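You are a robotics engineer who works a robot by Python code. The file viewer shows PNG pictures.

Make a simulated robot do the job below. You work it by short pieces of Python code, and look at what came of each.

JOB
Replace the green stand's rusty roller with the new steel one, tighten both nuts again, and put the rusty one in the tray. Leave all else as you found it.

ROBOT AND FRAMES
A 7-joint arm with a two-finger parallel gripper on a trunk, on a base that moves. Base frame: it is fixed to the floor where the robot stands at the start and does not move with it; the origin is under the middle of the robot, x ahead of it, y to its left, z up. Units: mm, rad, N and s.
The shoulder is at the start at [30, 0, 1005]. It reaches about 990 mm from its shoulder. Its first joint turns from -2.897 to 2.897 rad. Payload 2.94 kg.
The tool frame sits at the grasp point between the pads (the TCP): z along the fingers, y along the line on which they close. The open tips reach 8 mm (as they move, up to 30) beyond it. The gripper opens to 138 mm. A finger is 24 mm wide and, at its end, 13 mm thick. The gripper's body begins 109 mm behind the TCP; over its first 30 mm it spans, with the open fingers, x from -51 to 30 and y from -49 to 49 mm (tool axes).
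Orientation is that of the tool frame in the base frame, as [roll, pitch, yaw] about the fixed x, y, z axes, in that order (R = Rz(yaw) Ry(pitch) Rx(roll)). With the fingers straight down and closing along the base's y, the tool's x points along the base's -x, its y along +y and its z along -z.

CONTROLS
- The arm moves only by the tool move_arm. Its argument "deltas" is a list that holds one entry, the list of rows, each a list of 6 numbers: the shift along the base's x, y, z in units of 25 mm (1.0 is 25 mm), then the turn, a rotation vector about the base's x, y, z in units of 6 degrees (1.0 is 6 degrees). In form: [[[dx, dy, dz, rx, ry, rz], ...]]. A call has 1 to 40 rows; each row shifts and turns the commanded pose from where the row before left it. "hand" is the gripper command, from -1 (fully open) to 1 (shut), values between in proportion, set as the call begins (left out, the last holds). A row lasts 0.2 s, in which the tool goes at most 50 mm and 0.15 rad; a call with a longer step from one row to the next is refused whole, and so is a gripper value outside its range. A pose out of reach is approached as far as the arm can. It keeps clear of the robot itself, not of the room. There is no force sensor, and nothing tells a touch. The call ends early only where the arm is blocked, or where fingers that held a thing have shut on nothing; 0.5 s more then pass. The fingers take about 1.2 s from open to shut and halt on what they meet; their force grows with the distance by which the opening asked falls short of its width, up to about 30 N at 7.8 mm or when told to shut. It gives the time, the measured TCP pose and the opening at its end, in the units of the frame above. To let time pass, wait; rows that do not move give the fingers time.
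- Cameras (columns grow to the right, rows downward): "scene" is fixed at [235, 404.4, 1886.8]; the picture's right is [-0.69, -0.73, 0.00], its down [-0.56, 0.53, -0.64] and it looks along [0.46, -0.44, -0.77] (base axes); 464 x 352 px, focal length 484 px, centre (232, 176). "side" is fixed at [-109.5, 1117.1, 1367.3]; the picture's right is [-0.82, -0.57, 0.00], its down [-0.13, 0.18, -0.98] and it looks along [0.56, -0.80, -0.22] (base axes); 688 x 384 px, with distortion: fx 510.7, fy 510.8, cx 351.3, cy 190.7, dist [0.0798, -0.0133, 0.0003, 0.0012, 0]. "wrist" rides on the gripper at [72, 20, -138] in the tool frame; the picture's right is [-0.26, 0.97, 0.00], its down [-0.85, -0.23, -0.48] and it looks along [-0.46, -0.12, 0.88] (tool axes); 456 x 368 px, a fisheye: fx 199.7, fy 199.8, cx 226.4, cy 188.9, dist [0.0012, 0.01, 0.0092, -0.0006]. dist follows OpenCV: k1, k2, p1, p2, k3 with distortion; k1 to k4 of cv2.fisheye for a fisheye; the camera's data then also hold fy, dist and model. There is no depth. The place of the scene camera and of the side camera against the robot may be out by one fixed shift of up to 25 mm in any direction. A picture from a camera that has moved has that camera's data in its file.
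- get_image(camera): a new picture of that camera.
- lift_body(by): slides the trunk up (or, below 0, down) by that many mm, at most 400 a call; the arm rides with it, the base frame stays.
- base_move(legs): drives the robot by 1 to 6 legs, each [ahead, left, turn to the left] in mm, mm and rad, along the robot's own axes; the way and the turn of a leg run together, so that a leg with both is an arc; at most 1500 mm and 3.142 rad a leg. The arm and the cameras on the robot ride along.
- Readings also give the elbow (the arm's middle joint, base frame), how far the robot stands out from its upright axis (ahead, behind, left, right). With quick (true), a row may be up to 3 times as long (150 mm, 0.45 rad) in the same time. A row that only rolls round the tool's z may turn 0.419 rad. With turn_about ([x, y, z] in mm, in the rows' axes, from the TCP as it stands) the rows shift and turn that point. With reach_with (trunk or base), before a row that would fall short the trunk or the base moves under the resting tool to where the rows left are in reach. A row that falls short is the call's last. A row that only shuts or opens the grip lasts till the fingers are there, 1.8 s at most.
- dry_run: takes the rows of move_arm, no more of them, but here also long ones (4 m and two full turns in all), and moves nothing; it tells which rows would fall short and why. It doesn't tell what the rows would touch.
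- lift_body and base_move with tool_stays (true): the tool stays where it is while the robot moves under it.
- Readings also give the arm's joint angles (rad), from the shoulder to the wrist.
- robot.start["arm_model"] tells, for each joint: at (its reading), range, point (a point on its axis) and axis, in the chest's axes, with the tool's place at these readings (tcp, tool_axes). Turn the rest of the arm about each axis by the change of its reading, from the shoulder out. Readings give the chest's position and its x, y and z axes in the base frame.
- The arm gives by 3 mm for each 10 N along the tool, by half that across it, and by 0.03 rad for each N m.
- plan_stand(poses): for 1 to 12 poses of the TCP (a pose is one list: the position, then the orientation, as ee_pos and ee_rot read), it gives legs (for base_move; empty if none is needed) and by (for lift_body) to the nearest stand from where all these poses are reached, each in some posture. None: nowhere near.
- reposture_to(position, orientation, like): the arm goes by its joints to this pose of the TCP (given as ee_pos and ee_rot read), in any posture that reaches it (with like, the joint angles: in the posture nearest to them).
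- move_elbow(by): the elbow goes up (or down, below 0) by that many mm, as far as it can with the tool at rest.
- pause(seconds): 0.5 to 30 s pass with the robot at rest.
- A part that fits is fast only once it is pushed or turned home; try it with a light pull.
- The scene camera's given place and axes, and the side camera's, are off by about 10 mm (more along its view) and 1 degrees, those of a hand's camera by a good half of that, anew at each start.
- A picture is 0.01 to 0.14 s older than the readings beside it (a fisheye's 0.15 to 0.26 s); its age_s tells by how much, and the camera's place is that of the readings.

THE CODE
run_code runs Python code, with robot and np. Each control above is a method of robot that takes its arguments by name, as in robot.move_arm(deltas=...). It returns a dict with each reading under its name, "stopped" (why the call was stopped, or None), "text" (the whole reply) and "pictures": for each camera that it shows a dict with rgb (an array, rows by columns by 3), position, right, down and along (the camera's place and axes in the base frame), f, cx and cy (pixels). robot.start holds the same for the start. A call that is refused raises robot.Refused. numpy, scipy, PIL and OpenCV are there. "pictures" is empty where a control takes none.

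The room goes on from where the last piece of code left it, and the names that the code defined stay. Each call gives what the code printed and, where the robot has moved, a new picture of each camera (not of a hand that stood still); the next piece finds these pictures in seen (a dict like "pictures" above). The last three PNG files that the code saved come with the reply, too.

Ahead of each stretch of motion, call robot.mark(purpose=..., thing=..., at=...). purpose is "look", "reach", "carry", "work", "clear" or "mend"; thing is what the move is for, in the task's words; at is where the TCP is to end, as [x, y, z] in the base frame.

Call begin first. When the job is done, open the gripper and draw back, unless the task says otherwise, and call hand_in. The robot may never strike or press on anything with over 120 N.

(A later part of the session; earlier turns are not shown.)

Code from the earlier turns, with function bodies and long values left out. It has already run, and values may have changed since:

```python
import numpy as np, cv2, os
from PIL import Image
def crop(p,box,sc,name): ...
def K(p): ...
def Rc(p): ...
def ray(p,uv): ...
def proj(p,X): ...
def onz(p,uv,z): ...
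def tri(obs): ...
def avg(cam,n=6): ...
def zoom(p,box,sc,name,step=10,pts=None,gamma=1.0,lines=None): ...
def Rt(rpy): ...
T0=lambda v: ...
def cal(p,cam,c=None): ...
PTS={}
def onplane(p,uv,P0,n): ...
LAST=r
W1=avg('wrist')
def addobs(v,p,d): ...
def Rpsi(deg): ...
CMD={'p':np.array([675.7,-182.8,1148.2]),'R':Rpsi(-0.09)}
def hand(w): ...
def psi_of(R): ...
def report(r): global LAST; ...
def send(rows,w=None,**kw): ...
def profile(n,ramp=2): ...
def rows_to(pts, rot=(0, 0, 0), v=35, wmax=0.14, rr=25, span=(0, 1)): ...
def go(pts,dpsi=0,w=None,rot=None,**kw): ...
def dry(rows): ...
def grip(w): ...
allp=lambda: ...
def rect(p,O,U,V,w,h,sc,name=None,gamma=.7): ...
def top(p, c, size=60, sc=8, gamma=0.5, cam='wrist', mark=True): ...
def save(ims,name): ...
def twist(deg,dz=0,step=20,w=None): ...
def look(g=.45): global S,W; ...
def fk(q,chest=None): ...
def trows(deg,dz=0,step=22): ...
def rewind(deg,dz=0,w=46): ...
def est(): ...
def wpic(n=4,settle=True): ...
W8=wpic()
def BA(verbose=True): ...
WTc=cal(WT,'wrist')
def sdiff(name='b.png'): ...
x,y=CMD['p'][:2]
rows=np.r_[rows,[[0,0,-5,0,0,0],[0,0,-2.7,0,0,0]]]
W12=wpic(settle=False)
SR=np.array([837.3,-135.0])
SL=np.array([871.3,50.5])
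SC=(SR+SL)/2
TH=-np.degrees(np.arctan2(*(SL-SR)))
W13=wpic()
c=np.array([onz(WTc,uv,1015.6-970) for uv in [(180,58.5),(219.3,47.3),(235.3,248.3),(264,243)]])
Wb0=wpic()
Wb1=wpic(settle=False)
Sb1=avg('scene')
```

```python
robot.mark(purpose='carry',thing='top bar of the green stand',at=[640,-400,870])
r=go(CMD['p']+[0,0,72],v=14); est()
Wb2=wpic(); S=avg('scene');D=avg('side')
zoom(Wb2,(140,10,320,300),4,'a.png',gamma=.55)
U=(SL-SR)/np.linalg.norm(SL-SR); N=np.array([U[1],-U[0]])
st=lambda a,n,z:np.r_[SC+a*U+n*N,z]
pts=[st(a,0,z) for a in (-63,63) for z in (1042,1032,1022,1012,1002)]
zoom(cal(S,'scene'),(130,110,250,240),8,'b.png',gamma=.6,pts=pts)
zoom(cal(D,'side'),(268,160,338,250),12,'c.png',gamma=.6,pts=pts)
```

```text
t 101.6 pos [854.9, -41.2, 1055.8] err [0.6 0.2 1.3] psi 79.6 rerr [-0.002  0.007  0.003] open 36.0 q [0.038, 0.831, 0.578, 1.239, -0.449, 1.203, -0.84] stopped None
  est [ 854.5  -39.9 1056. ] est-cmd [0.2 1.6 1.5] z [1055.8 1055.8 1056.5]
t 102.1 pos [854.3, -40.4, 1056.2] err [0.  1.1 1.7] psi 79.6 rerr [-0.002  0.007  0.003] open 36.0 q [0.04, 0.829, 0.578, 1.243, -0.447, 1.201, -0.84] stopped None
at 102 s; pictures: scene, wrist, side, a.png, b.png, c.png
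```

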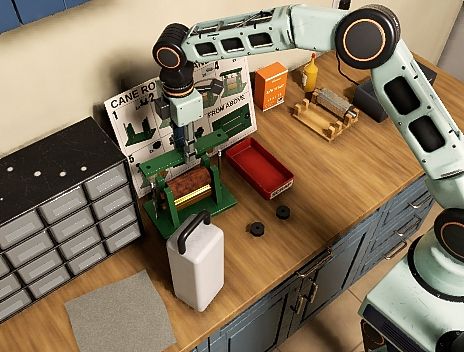

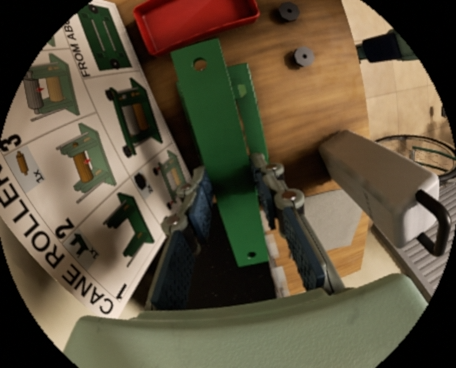

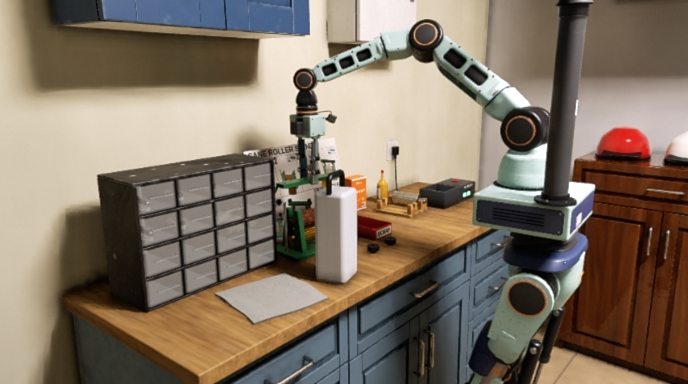

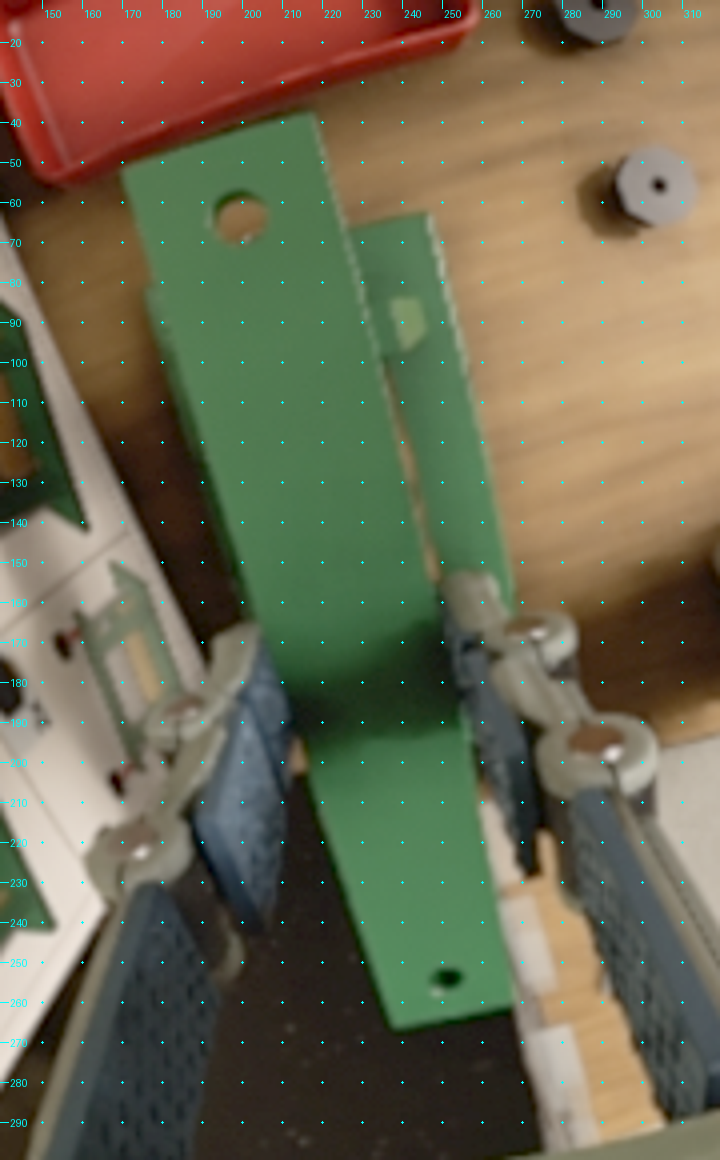

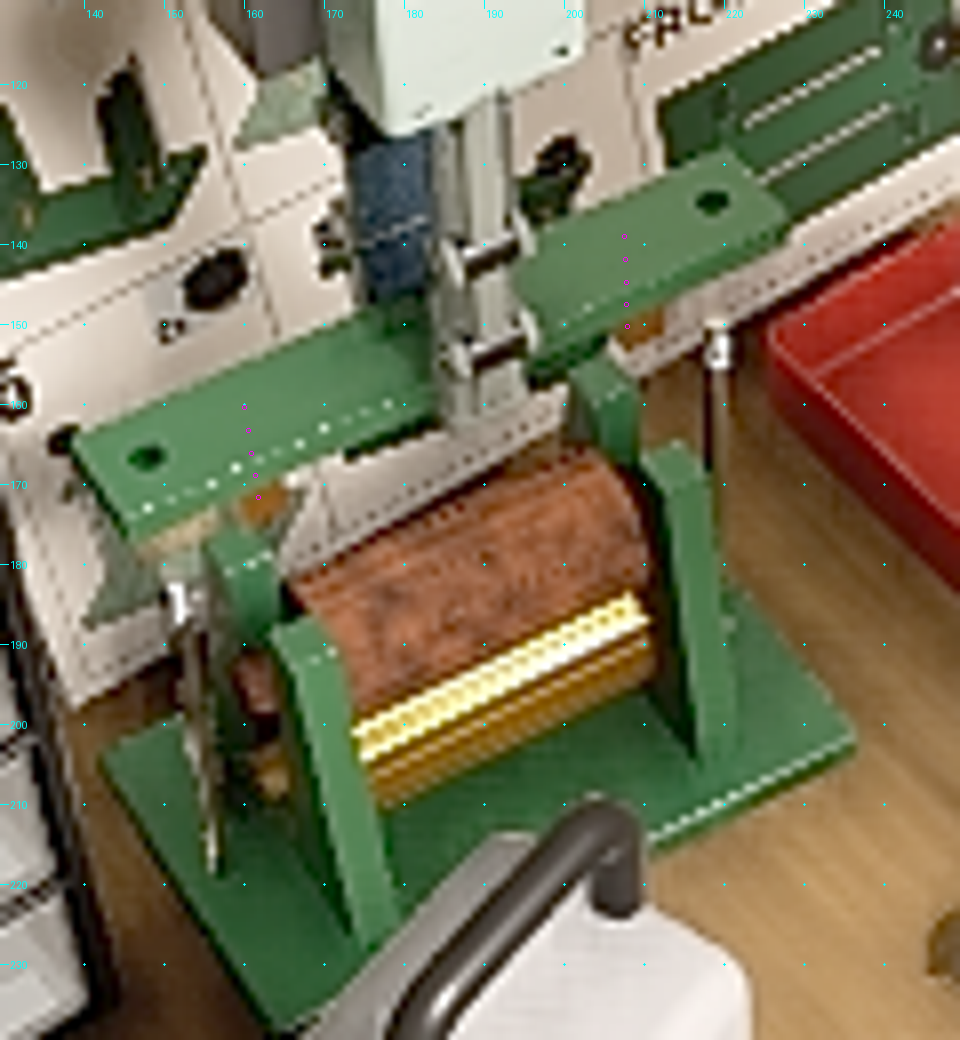

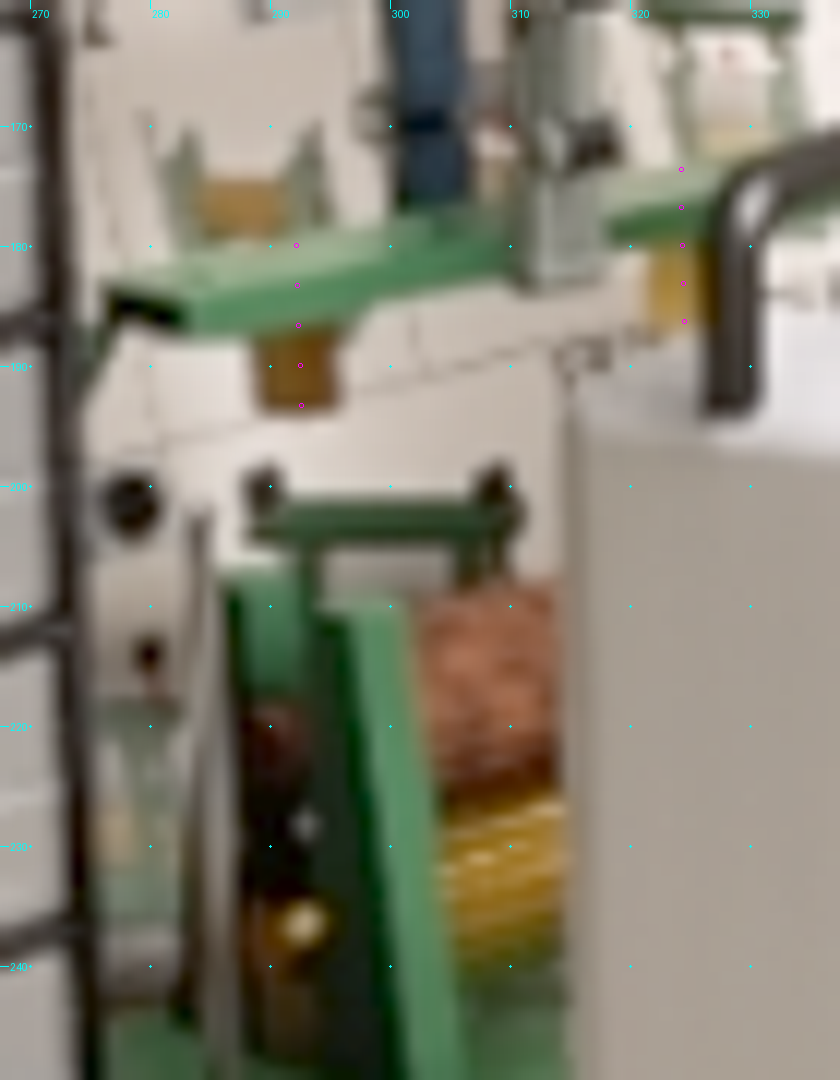

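```python
rows=rows_to([[770,-150,1056],[638,-400,960],[638,-400,880]],rr=40,v=35)
rows=np.r_[rows,[[0,0,-5,0,0,0],[0,0,-3,0,0,0]]]
r=send(rows); est()
W=wpic(); S=avg('scene');D=avg('side')
zoom(W,(140,10,320,300),4,'a.png',gamma=.55)
zoom(cal(D,'side'),(385,185,465,250),12,'c.png',gamma=.6)
```

```text
t 106.2 pos [637.9, -398.2, 873.4] err [-0.1  1.8  1.4] psi 79.6 rerr [-0.002  0.007  0.003] open 36.0 q [0.773, 0.724, 0.347, 2.091, -0.593, 0.424, -1.347] stopped None
  est [ 638.4 -398.8  873.7] est-cmd [0.4 1.2 1.7] z [873.4 874.3 873.4]
t 106.7 pos [638.1, -398.1, 873.3] err [0.1 1.9 1.3] psi 79.6 rerr [-0.002  0.005  0.003] open 36.0 q [0.771, 0.724, 0.347, 2.093, -0.593, 0.422, -1.346] stopped None
at 107 s; pictures: scene, wrist, side, a.png, c.png
```

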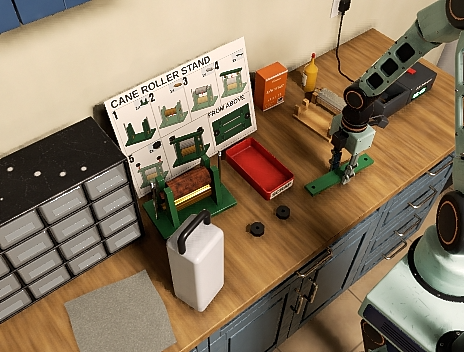

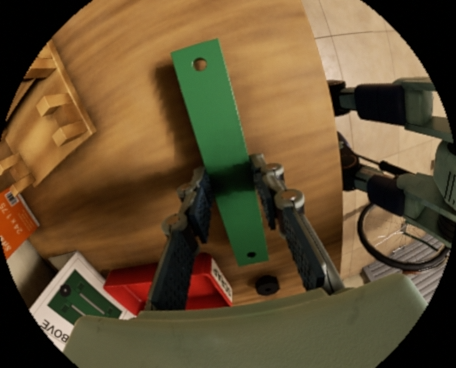

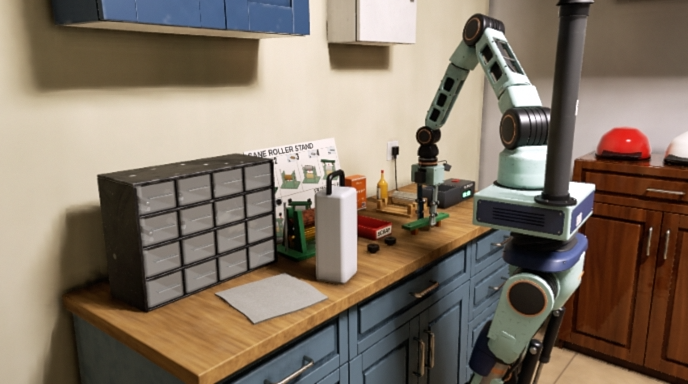

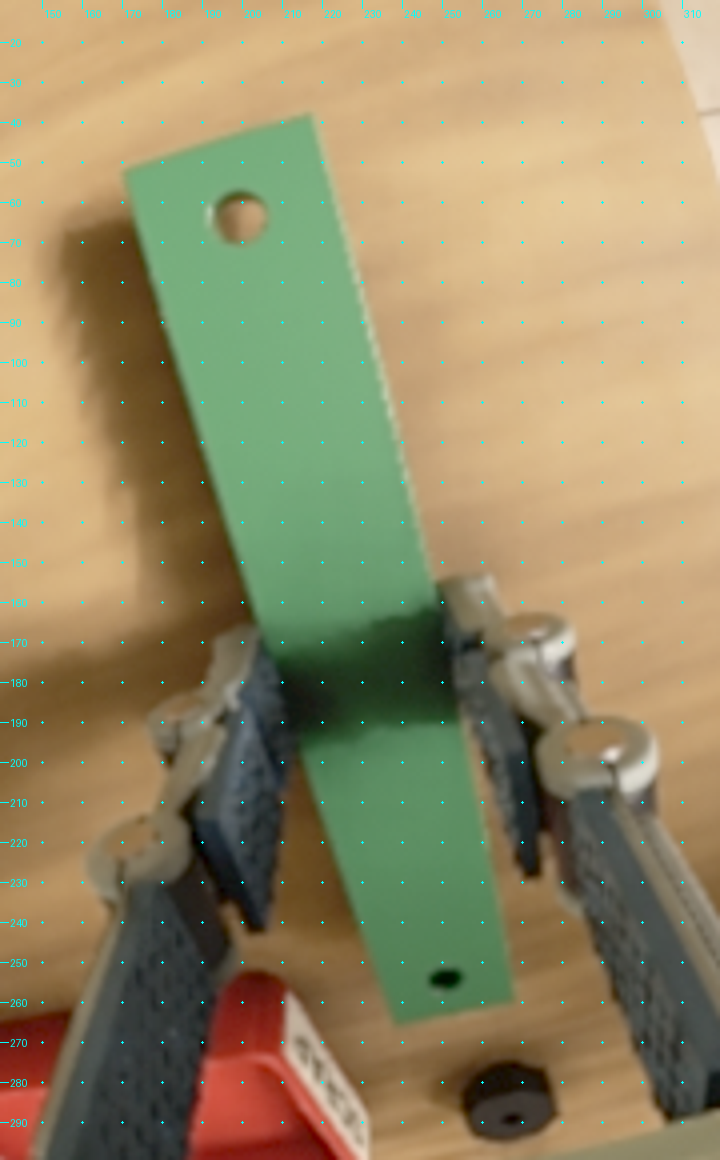

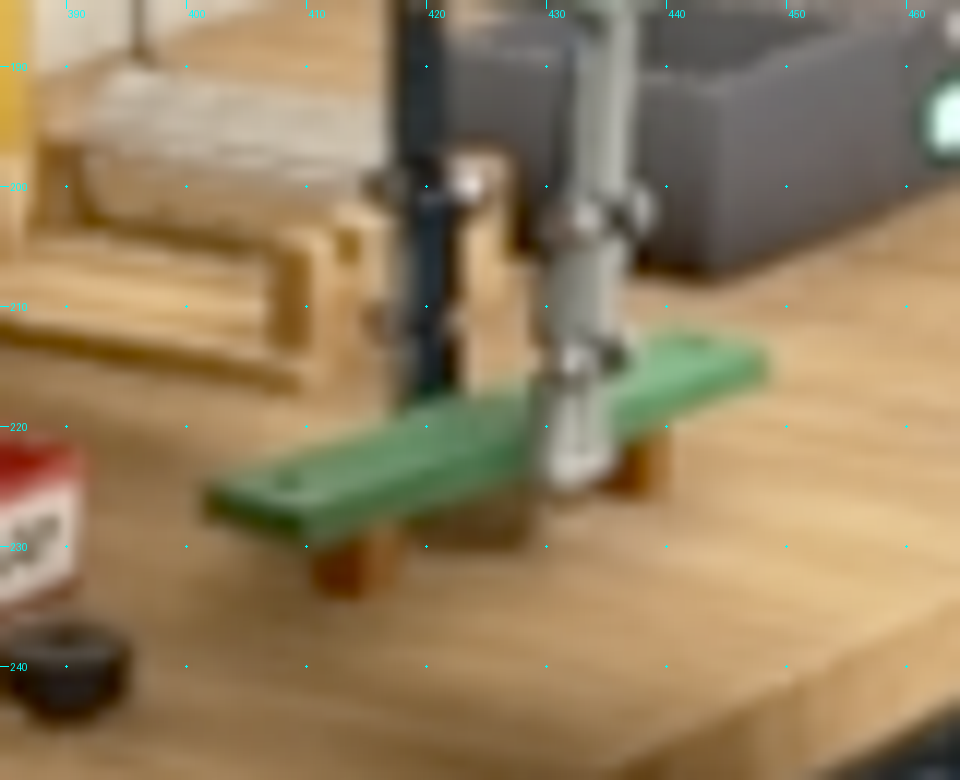

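```python
for i in range(3):
    r=go(CMD['p']+[0,0,-2.2],v=5); e=est()
    if e[2]-CMD['p'][2]>2.4: break
```

```text
t 107.1 pos [638.2, -398.0, 873.3] err [0.2 2.  3.5] psi 79.6 rerr [-0.002  0.005  0.003] open 36.0 q [0.771, 0.726, 0.346, 2.091, -0.593, 0.422, -1.346] stopped None
  est [ 638.1 -398.   873. ] est-cmd [0.1 2.  3.2] z [873.3 872.4 873.4]
at 107 s; pictures: scene, wrist, side
```

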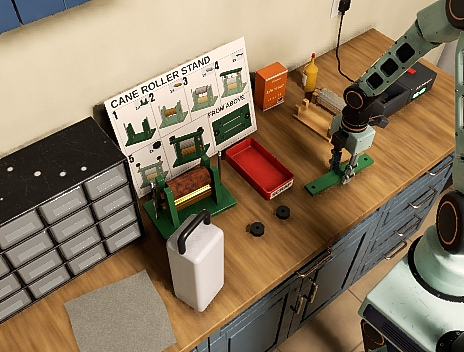

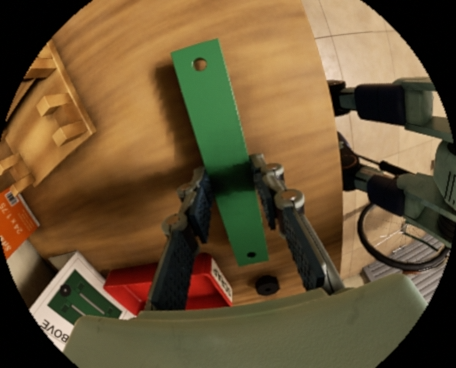

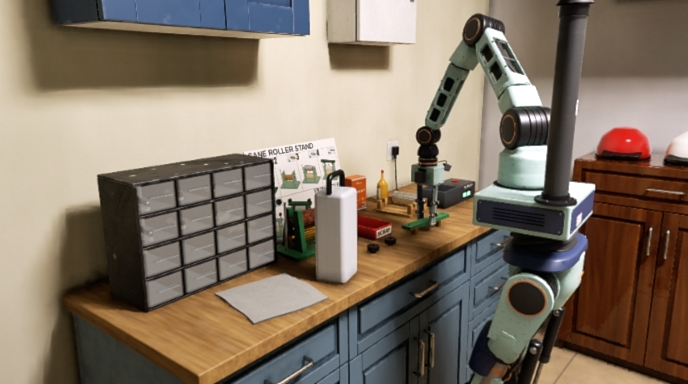

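```python
BARP=CMD['p'].copy()
robot.mark(purpose='clear',thing='top bar of the green stand',at=[638,-400,930])
r=grip(68); est()
Wb3=wpic(settle=False)
def green(p):
    a=p['rgb'].astype(float); return (a[...,1]>1.25*a[...,0])&(a[...,1]>1.1*a[...,2])
g0,g1=green(W)[20:150,150:270],green(Wb3)[20:150,150:270]; iou=(g0&g1).sum()/(g0|g1).sum(); print(iou)
if iou>.85:
    robot.mark(purpose='reach',thing='rusty roller',at=[SC[0],SC[1],945])
    r=go([[638,-400,950],[780,-170,1045],[SC[0],SC[1]+.5,1040],[SC[0],SC[1]+.5,1000]],v=38,rr=30)
    Wr0=wpic(); est()
    zoom(Wr0,(140,10,320,300),4,'a.png',gamma=.55)
    def stview(p,z,cam='wrist',gamma=.55,L=230,H=110,sc=6,c=None,u=None):
        c=SC if c is None else np.array(c); u=U if u is None else np.array(u); n=np.array([u[1],-u[0]])
        im=rect(cal(p,cam),np.r_[c+u*L/2+n*H/2,z],np.r_[-u,0],np.r_[-n,0],L,H,sc,gamma=gamma).copy()
        for i in range(-20,21):
            for j in range(-10,11): cv2.circle(im,(int(round(im.shape[1]/2+i*10*sc)),int(round(im.shape[0]/2+j*10*sc))),2 if i==j==0 else 1,(0,255,255) if (i or j) else (255,0,255),-1)
        return im
    Image.fromarray(np.vstack([stview(Wr0,925),stview(Wr0,955)])).save('b.png')
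```

```text
t 107.9 pos [638.0, -399.4, 870.5] err [0.  0.6 0.7] psi 79.7 rerr [ 0.003 -0.003  0.005] open 68.0 q [0.778, 0.733, 0.347, 2.093, -0.595, 0.412, -1.351] stopped None
  est [ 638.  -398.7  870.3] est-cmd [0.  1.3 0.5] z [870.5 869.2 871.1]
0.9575596816976127
t 111.8 pos [854.2, -40.4, 999.8] err [-0.1  1.4 -0.2] psi 79.5 rerr [-0.    -0.     0.002] open 68.0 q [0.028, 0.89, 0.543, 1.295, -0.473, 1.084, -0.82] stopped None
t 112.3 pos [854.1, -40.5, 1000.0] err [-0.2  1.2 -0. ] psi 79.5 rerr [ 0.001 -0.002  0.002] open 68.0 q [0.03, 0.888, 0.543, 1.297, -0.473, 1.082, -0.82] stopped None
  est [ 854.2  -40.8 1000. ] est-cmd [-0.1  0.9 -0. ] z [1000.   999.6 1000.3]
at 112 s; pictures: scene, wrist, side, a.png, b.png
```

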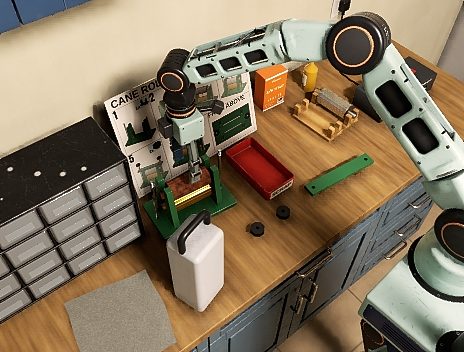

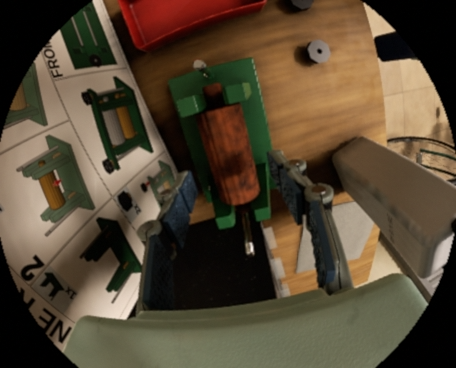

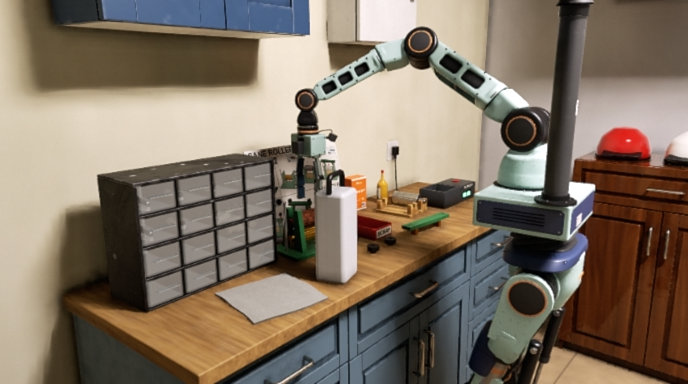

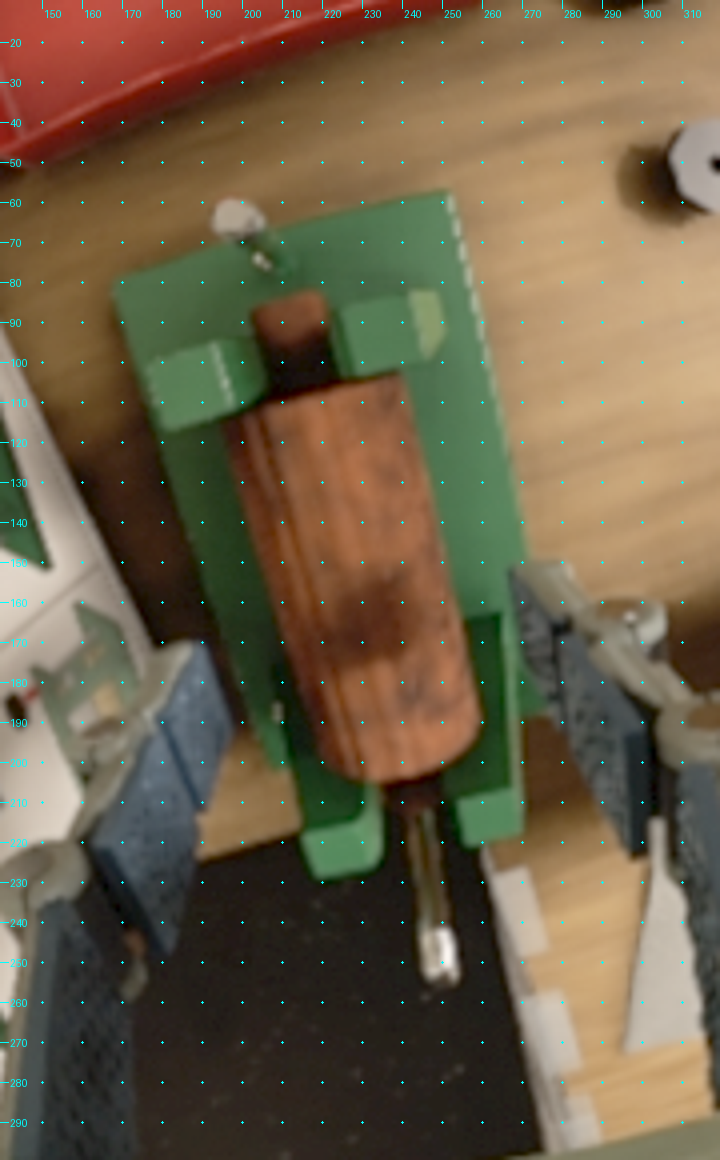

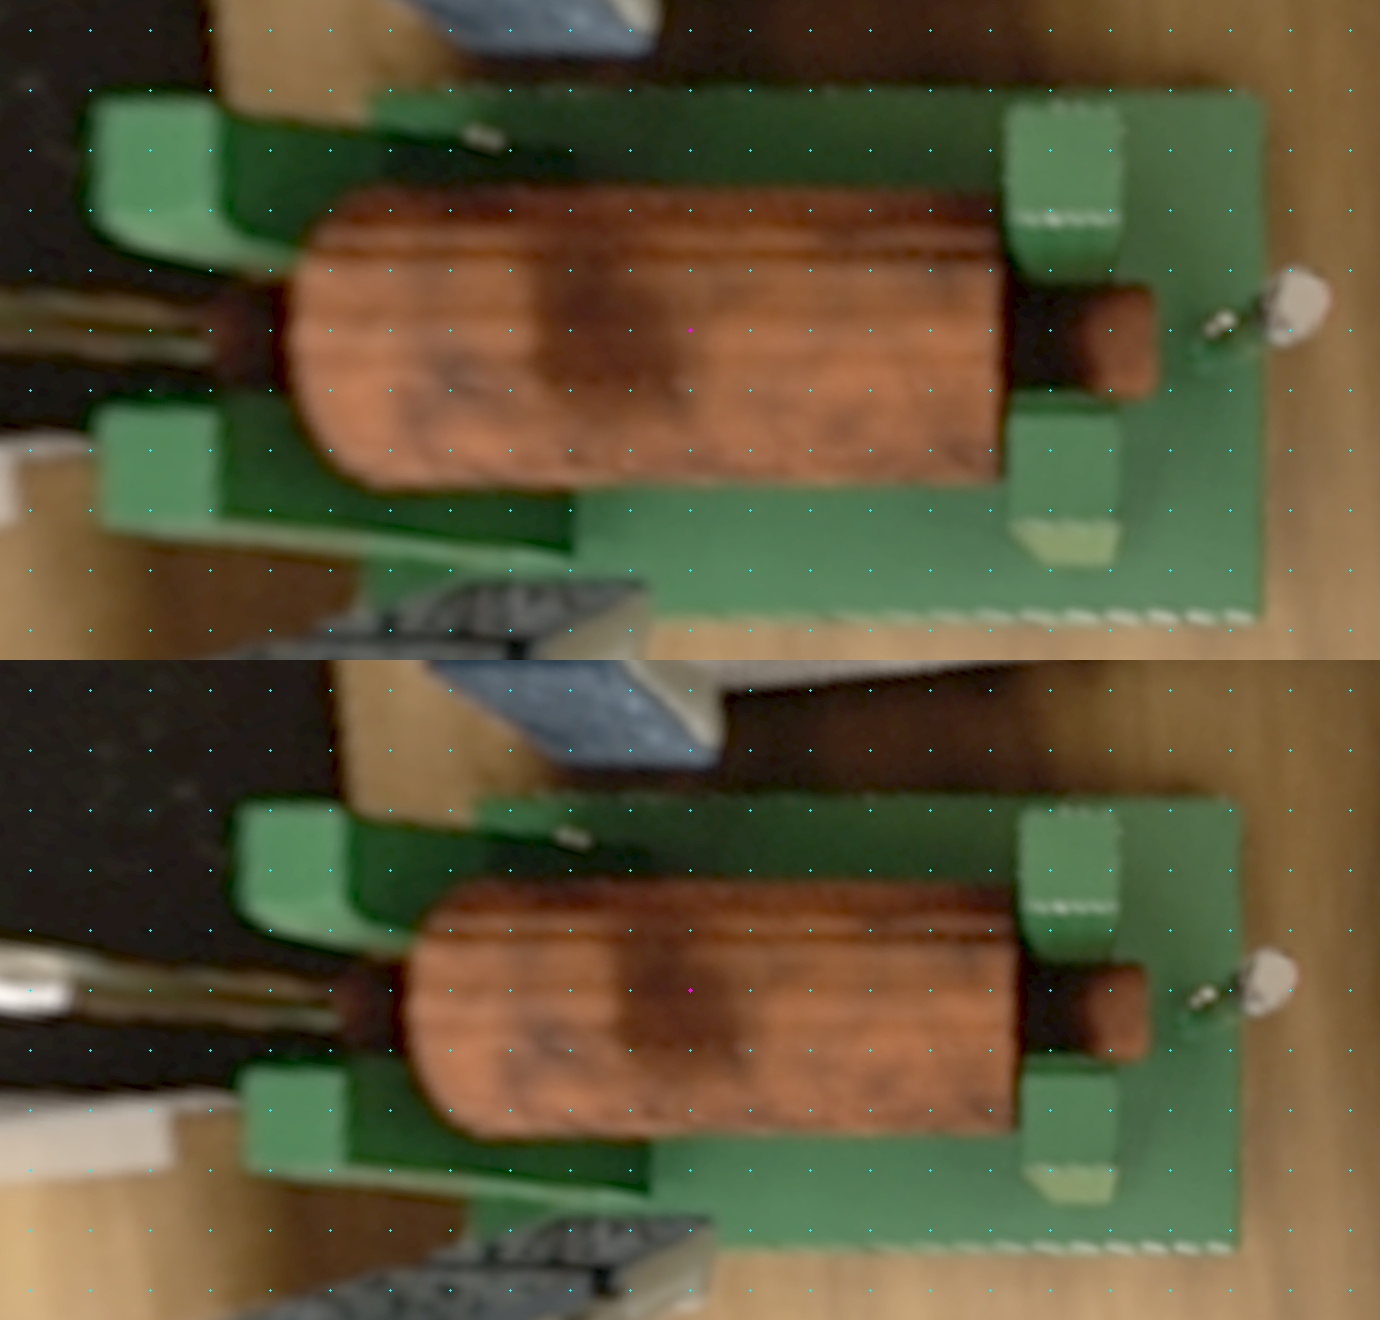

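```python
r=go([SC[0],SC[1]+.3,937],v=22); est()
r=grip(0); est()
Wr1=wpic(settle=False); Sr1=avg('scene');Dr1=avg('side')
ROL=dict(p=CMD['p'].copy(),R=CMD['R'].copy(),q=LAST['joint angles'],rot=LAST['ee_rot'])
zoom(Wr1,(140,10,320,300),4,'a.png',gamma=.55)
zoom(Sr1,(130,120,250,250),7,'b.png',gamma=.6)
T=np.array([PTS[k] for k in('trayFRt','trayFLt','trayBRt','trayBLt')]);print(T.round(1),T.mean(0))
save([top(W8,[808,-257,858],(140,230),4),top(W1,[808,-257,858],(140,230),4)],'c.png')
```

```text
t 113.5 pos [854.5, -41.0, 936.9] err [ 0.2  1.  -0.1] psi 79.6 rerr [ 0.001 -0.001  0.004] open 68.0 q [0.009, 0.979, 0.503, 1.312, -0.504, 0.976, -0.803] stopped None
  est [854.8 -40.9 937.1] est-cmd [0.5 1.1 0.1] z [936.9 937.  937.3]
t 114.5 pos [854.4, -40.7, 937.5] err [0.1 1.2 0.5] psi 79.6 rerr [ 0.001 -0.001  0.004] open 49.2 q [0.01, 0.977, 0.503, 1.314, -0.504, 0.976, -0.801] stopped None
  est [854.1 -40.4 937.8] est-cmd [-0.2  1.5  0.8] z [937.5 937.6 938.3]
[[ 715.8 -297.3  860.7]
 [ 724.  -202.7  860.7]
 [ 897.9 -315.6  860.6]
 [ 905.9 -221.2  860.7]] [ 810.89563868 -259.20709278  860.66267616]
at 115 s; pictures: scene, wrist, side, a.png, b.png, c.png
```

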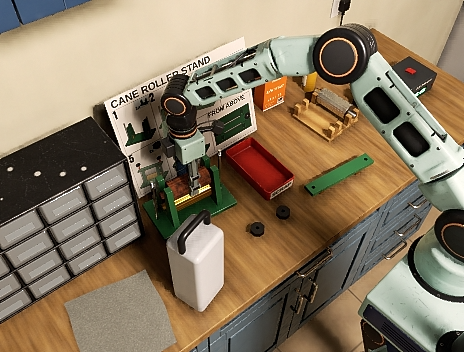

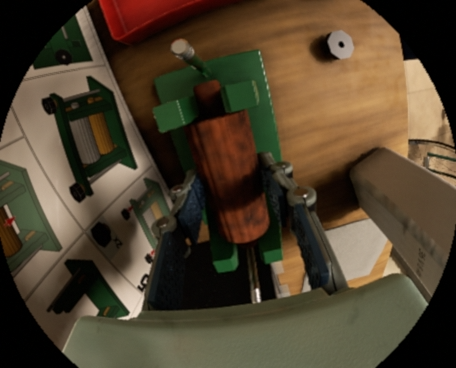

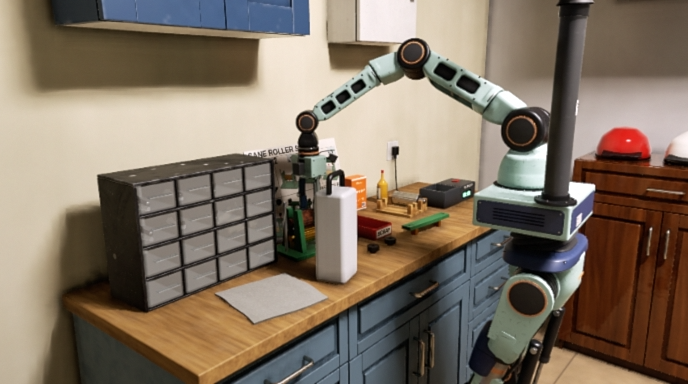

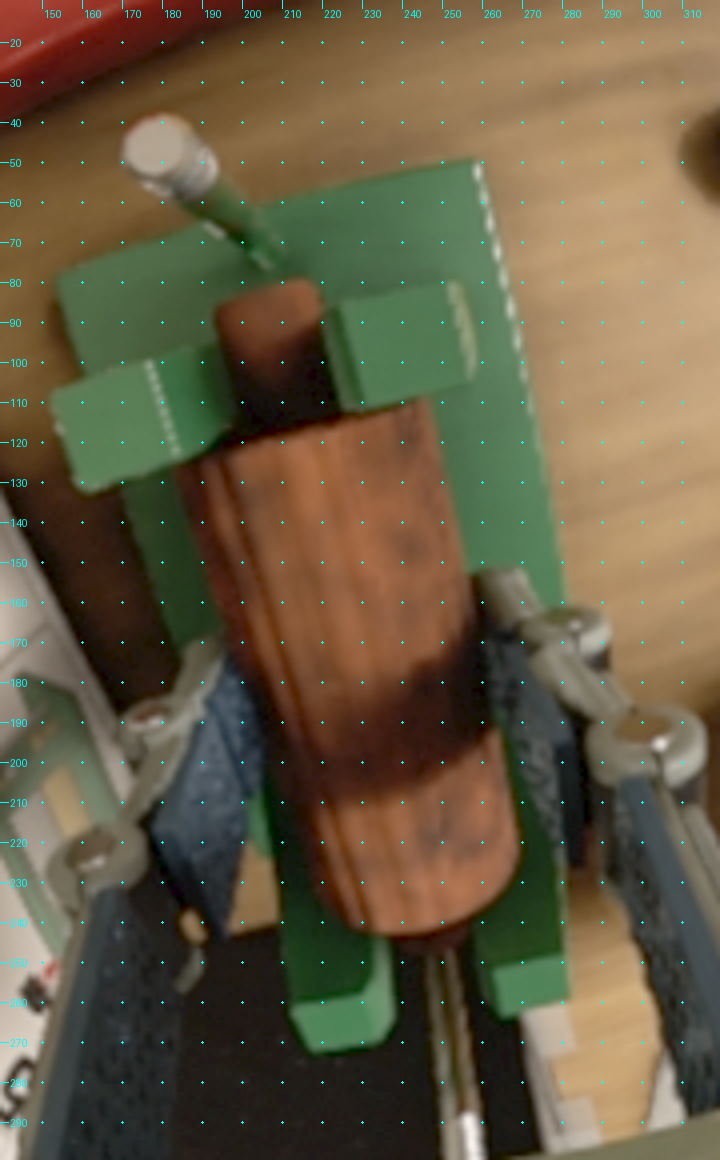

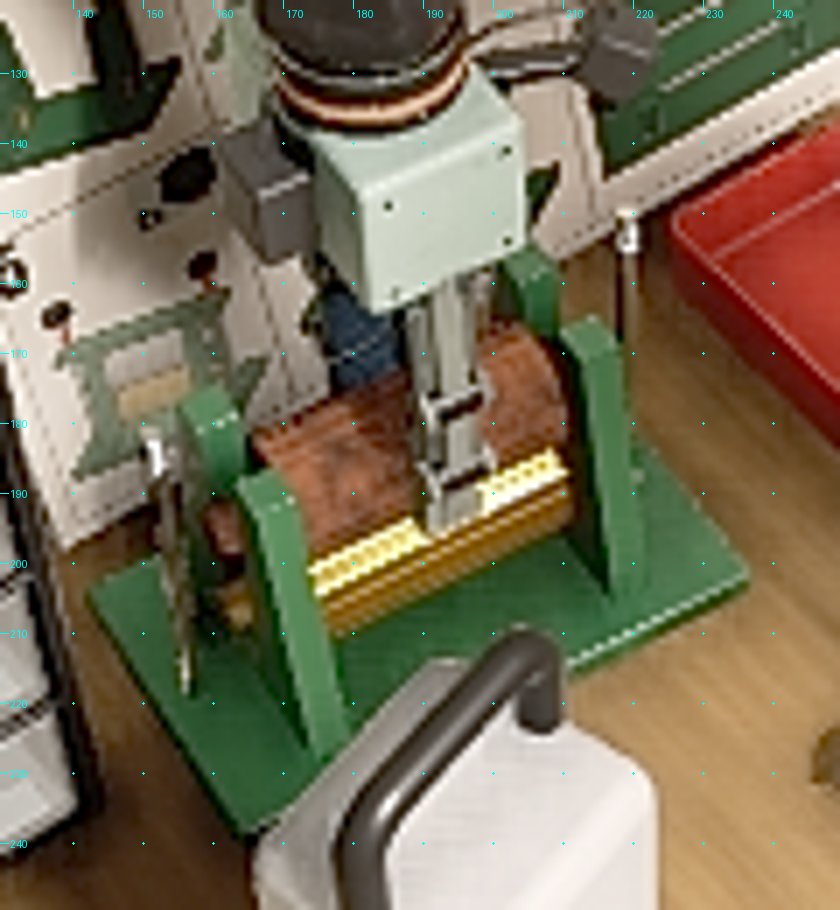

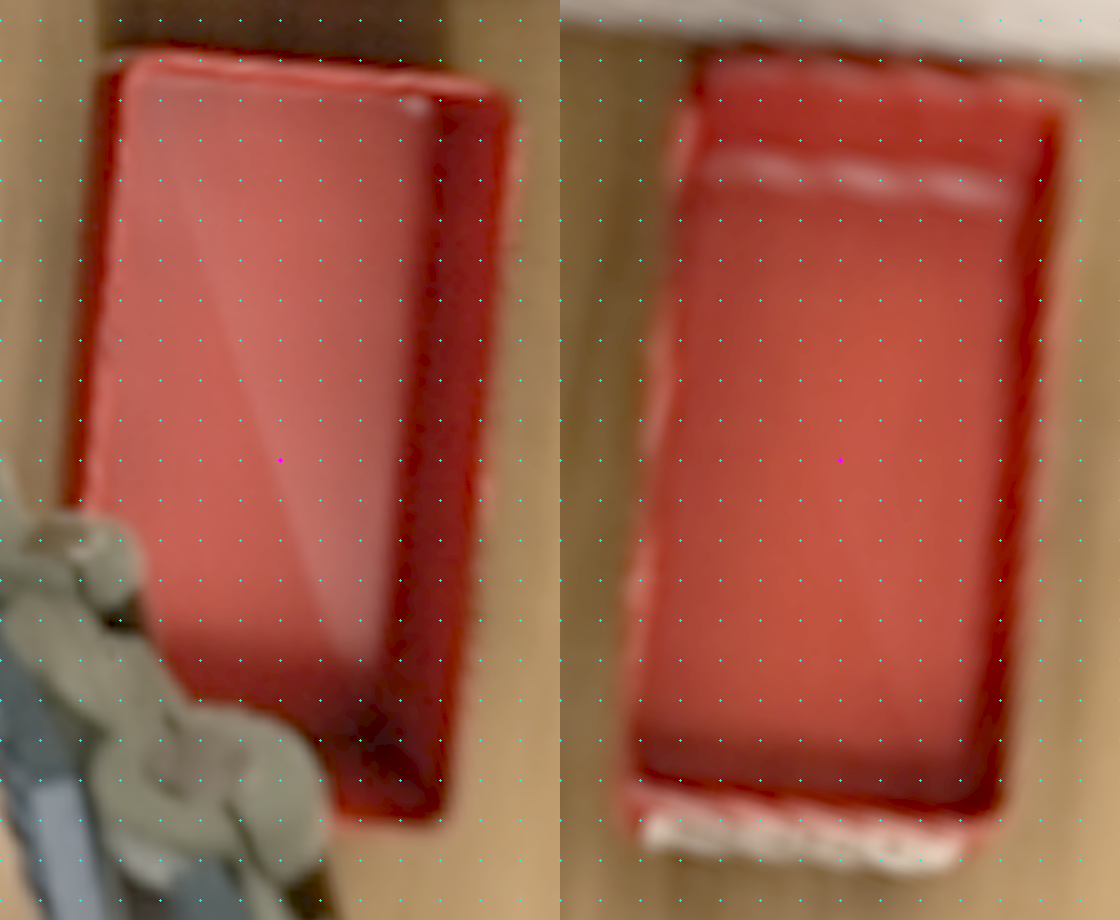

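```python
robot.mark(purpose='carry',thing='rusty roller',at=[811,-258.5,865])
x,y=CMD['p'][:2]
r=go([x,y,1000],v=16); est()
Wr2=wpic()
m=lambda p:(lambda a:(a[...,0]>1.3*a[...,1]))(p['rgb'].astype(float))[115:235,195:262]
iou=(m(Wr1)&m(Wr2)).sum()/(m(Wr1)|m(Wr2)).sum(); print(iou)
zoom(Wr2,(140,10,320,300),4,'b.png',gamma=.55)
if not r['stopped'] and r['opening']>47 and iou>.8:
    r=go([[x,y,1045],[811,-259.3,1040],[811,-259.3,915]],dpsi=-5.6-psi_of(CMD['R']),v=32,rr=35,span=(.05,.85))
    W=wpic(); est()
    zoom(W,(120,30,340,310),4,'a.png',gamma=.55)
    Image.fromarray(stview(W,860,c=[811,-258.5],u=[np.cos(np.radians(-5.6)),np.sin(np.radians(-5.6))],H=130)).save('c.png')
```

```text
t 116.3 pos [853.3, -41.3, 999.5] err [-1.   0.7 -0.5] psi 79.6 rerr [0.001 0.001 0.004] open 49.2 q [0.024, 0.887, 0.532, 1.295, -0.461, 1.082, -0.827] stopped None
  est [ 854.1  -41.2 1000.3] est-cmd [-0.2  0.7  0.3] z [ 999.5 1000.8 1000.6]
t 116.8 pos [853.8, -41.1, 999.5] err [-0.5  0.9 -0.5] psi 79.6 rerr [0.001 0.001 0.004] open 49.2 q [0.023, 0.887, 0.532, 1.293, -0.461, 1.082, -0.829] stopped None
0.945148266740916
t 121.1 pos [808.0, -259.8, 916.7] err [-3.  -0.5  1.7] psi -5.6 rerr [0.002 0.003 0.   ] open 49.2 q [0.232, 0.812, 0.199, 1.625, -0.215, 0.728, 0.164] stopped None
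t 121.6 pos [807.9, -259.7, 916.5] err [-3.1 -0.4  1.5] psi -5.6 rerr [0.002 0.003 0.   ] open 49.2 q [0.232, 0.812, 0.199, 1.625, -0.215, 0.728, 0.164] stopped None
  est [ 809.1 -258.9  917.2] est-cmd [-1.9  0.4  2.2] z [916.5 918.3 916.8]
at 122 s; pictures: scene, wrist, side, b.png, a.png, c.png
```

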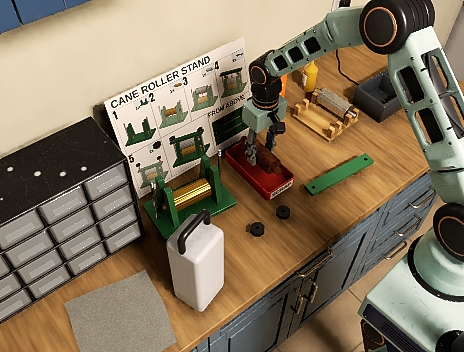

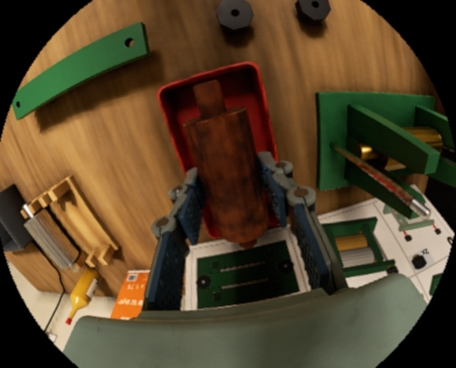

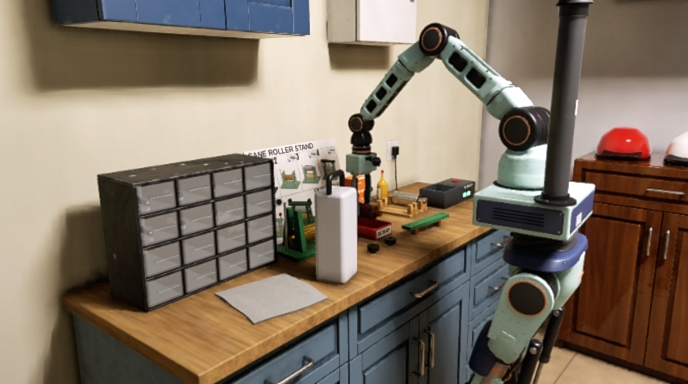

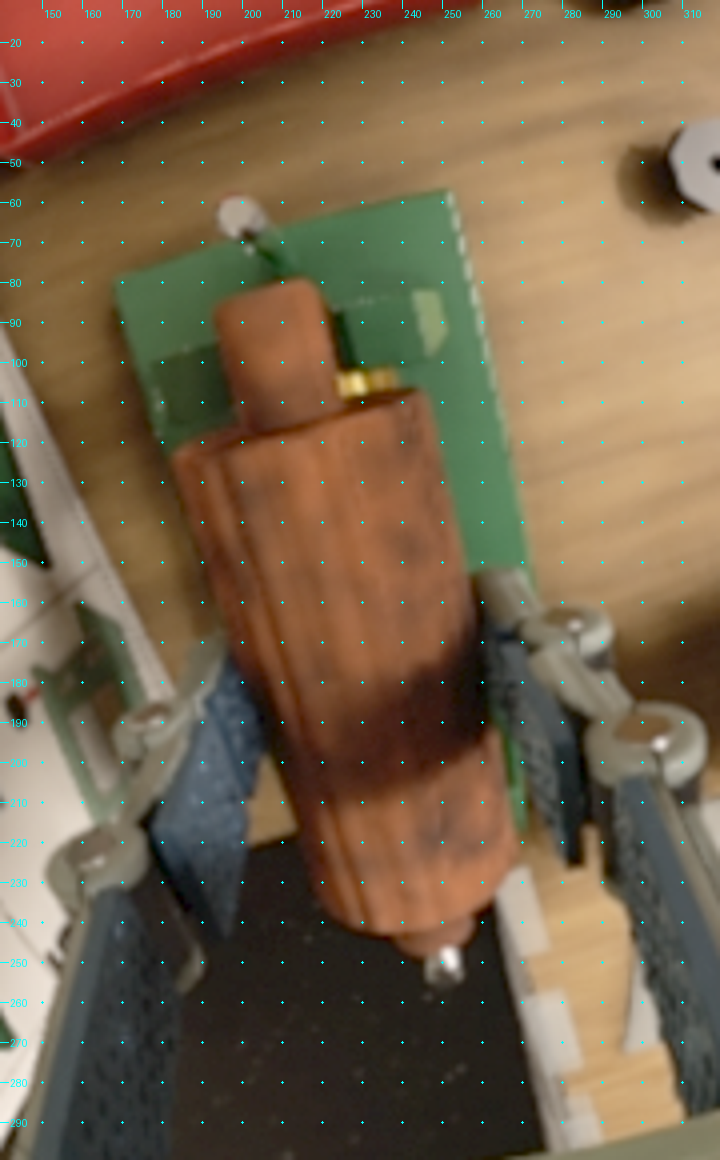

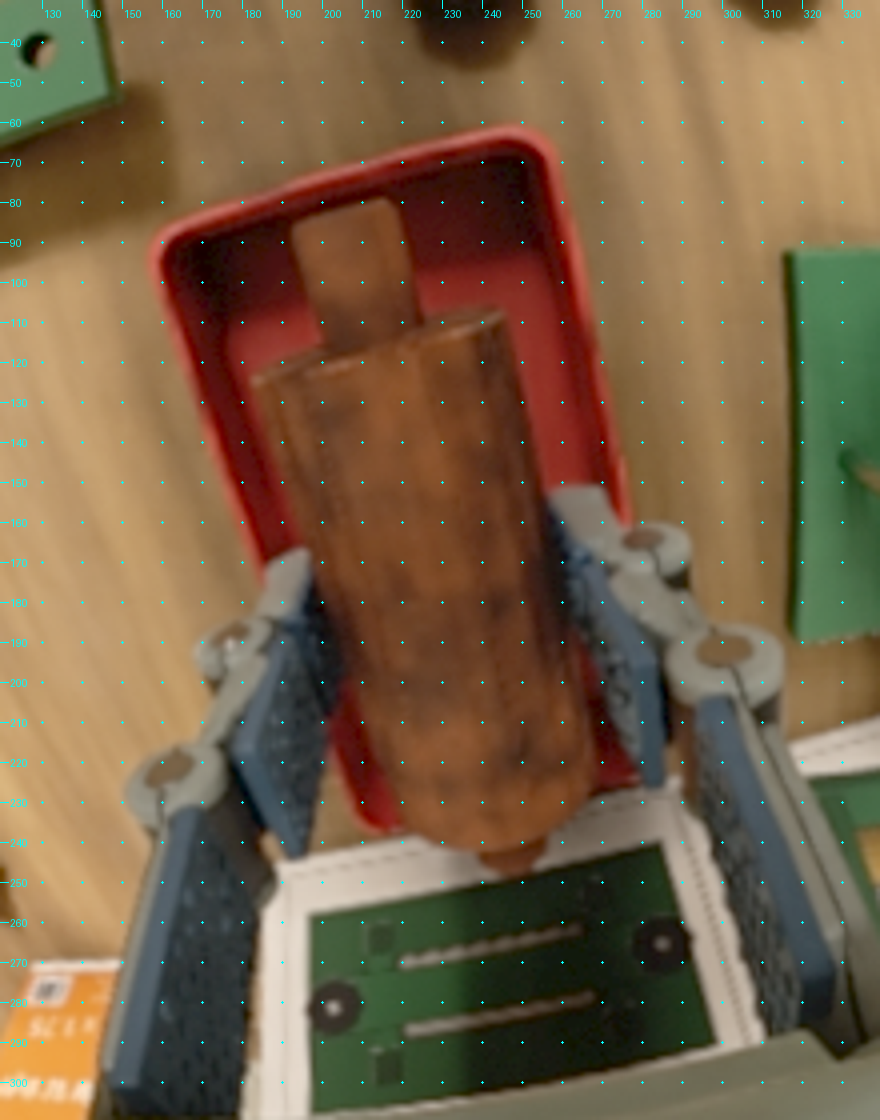

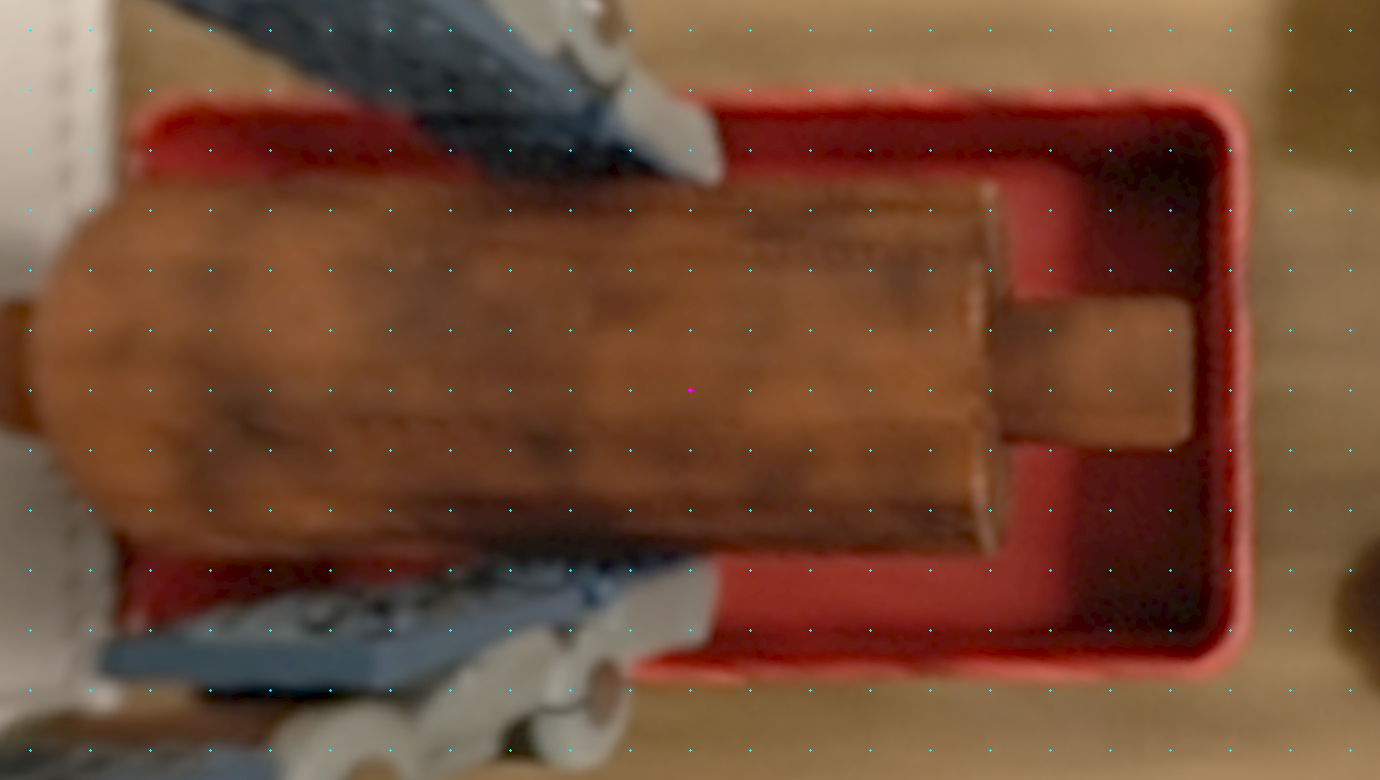

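```python
W14=W
rows=np.r_[rows_to([812,-259.6,867],v=18),[[0,0,-4,0,0,0],[0,0,-2,0,0,0]]]
r=send(rows); e0=est()
for i in range(3):
    if e0[2]-CMD['p'][2]>3: break
    r=go(CMD['p']+[0,0,-2],v=5); e0=est()
W=wpic(settle=False); S=avg('scene')
zoom(W,(120,30,340,310),4,'a.png',gamma=.55)
zoom(S,(215,110,315,210),8,'b.png',gamma=.6)
```

```text
t 123.0 pos [811.5, -257.8, 866.7] err [-0.5  1.8  5.7] psi -5.6 rerr [0.002 0.003 0.   ] open 49.2 q [0.213, 0.918, 0.175, 1.599, -0.227, 0.651, 0.173] stopped None
  est [ 810.8 -257.9  866.4] est-cmd [-1.2  1.7  5.4] z [866.7 865.2 867.5]
at 123 s; pictures: scene, wrist, side, a.png, b.png
```

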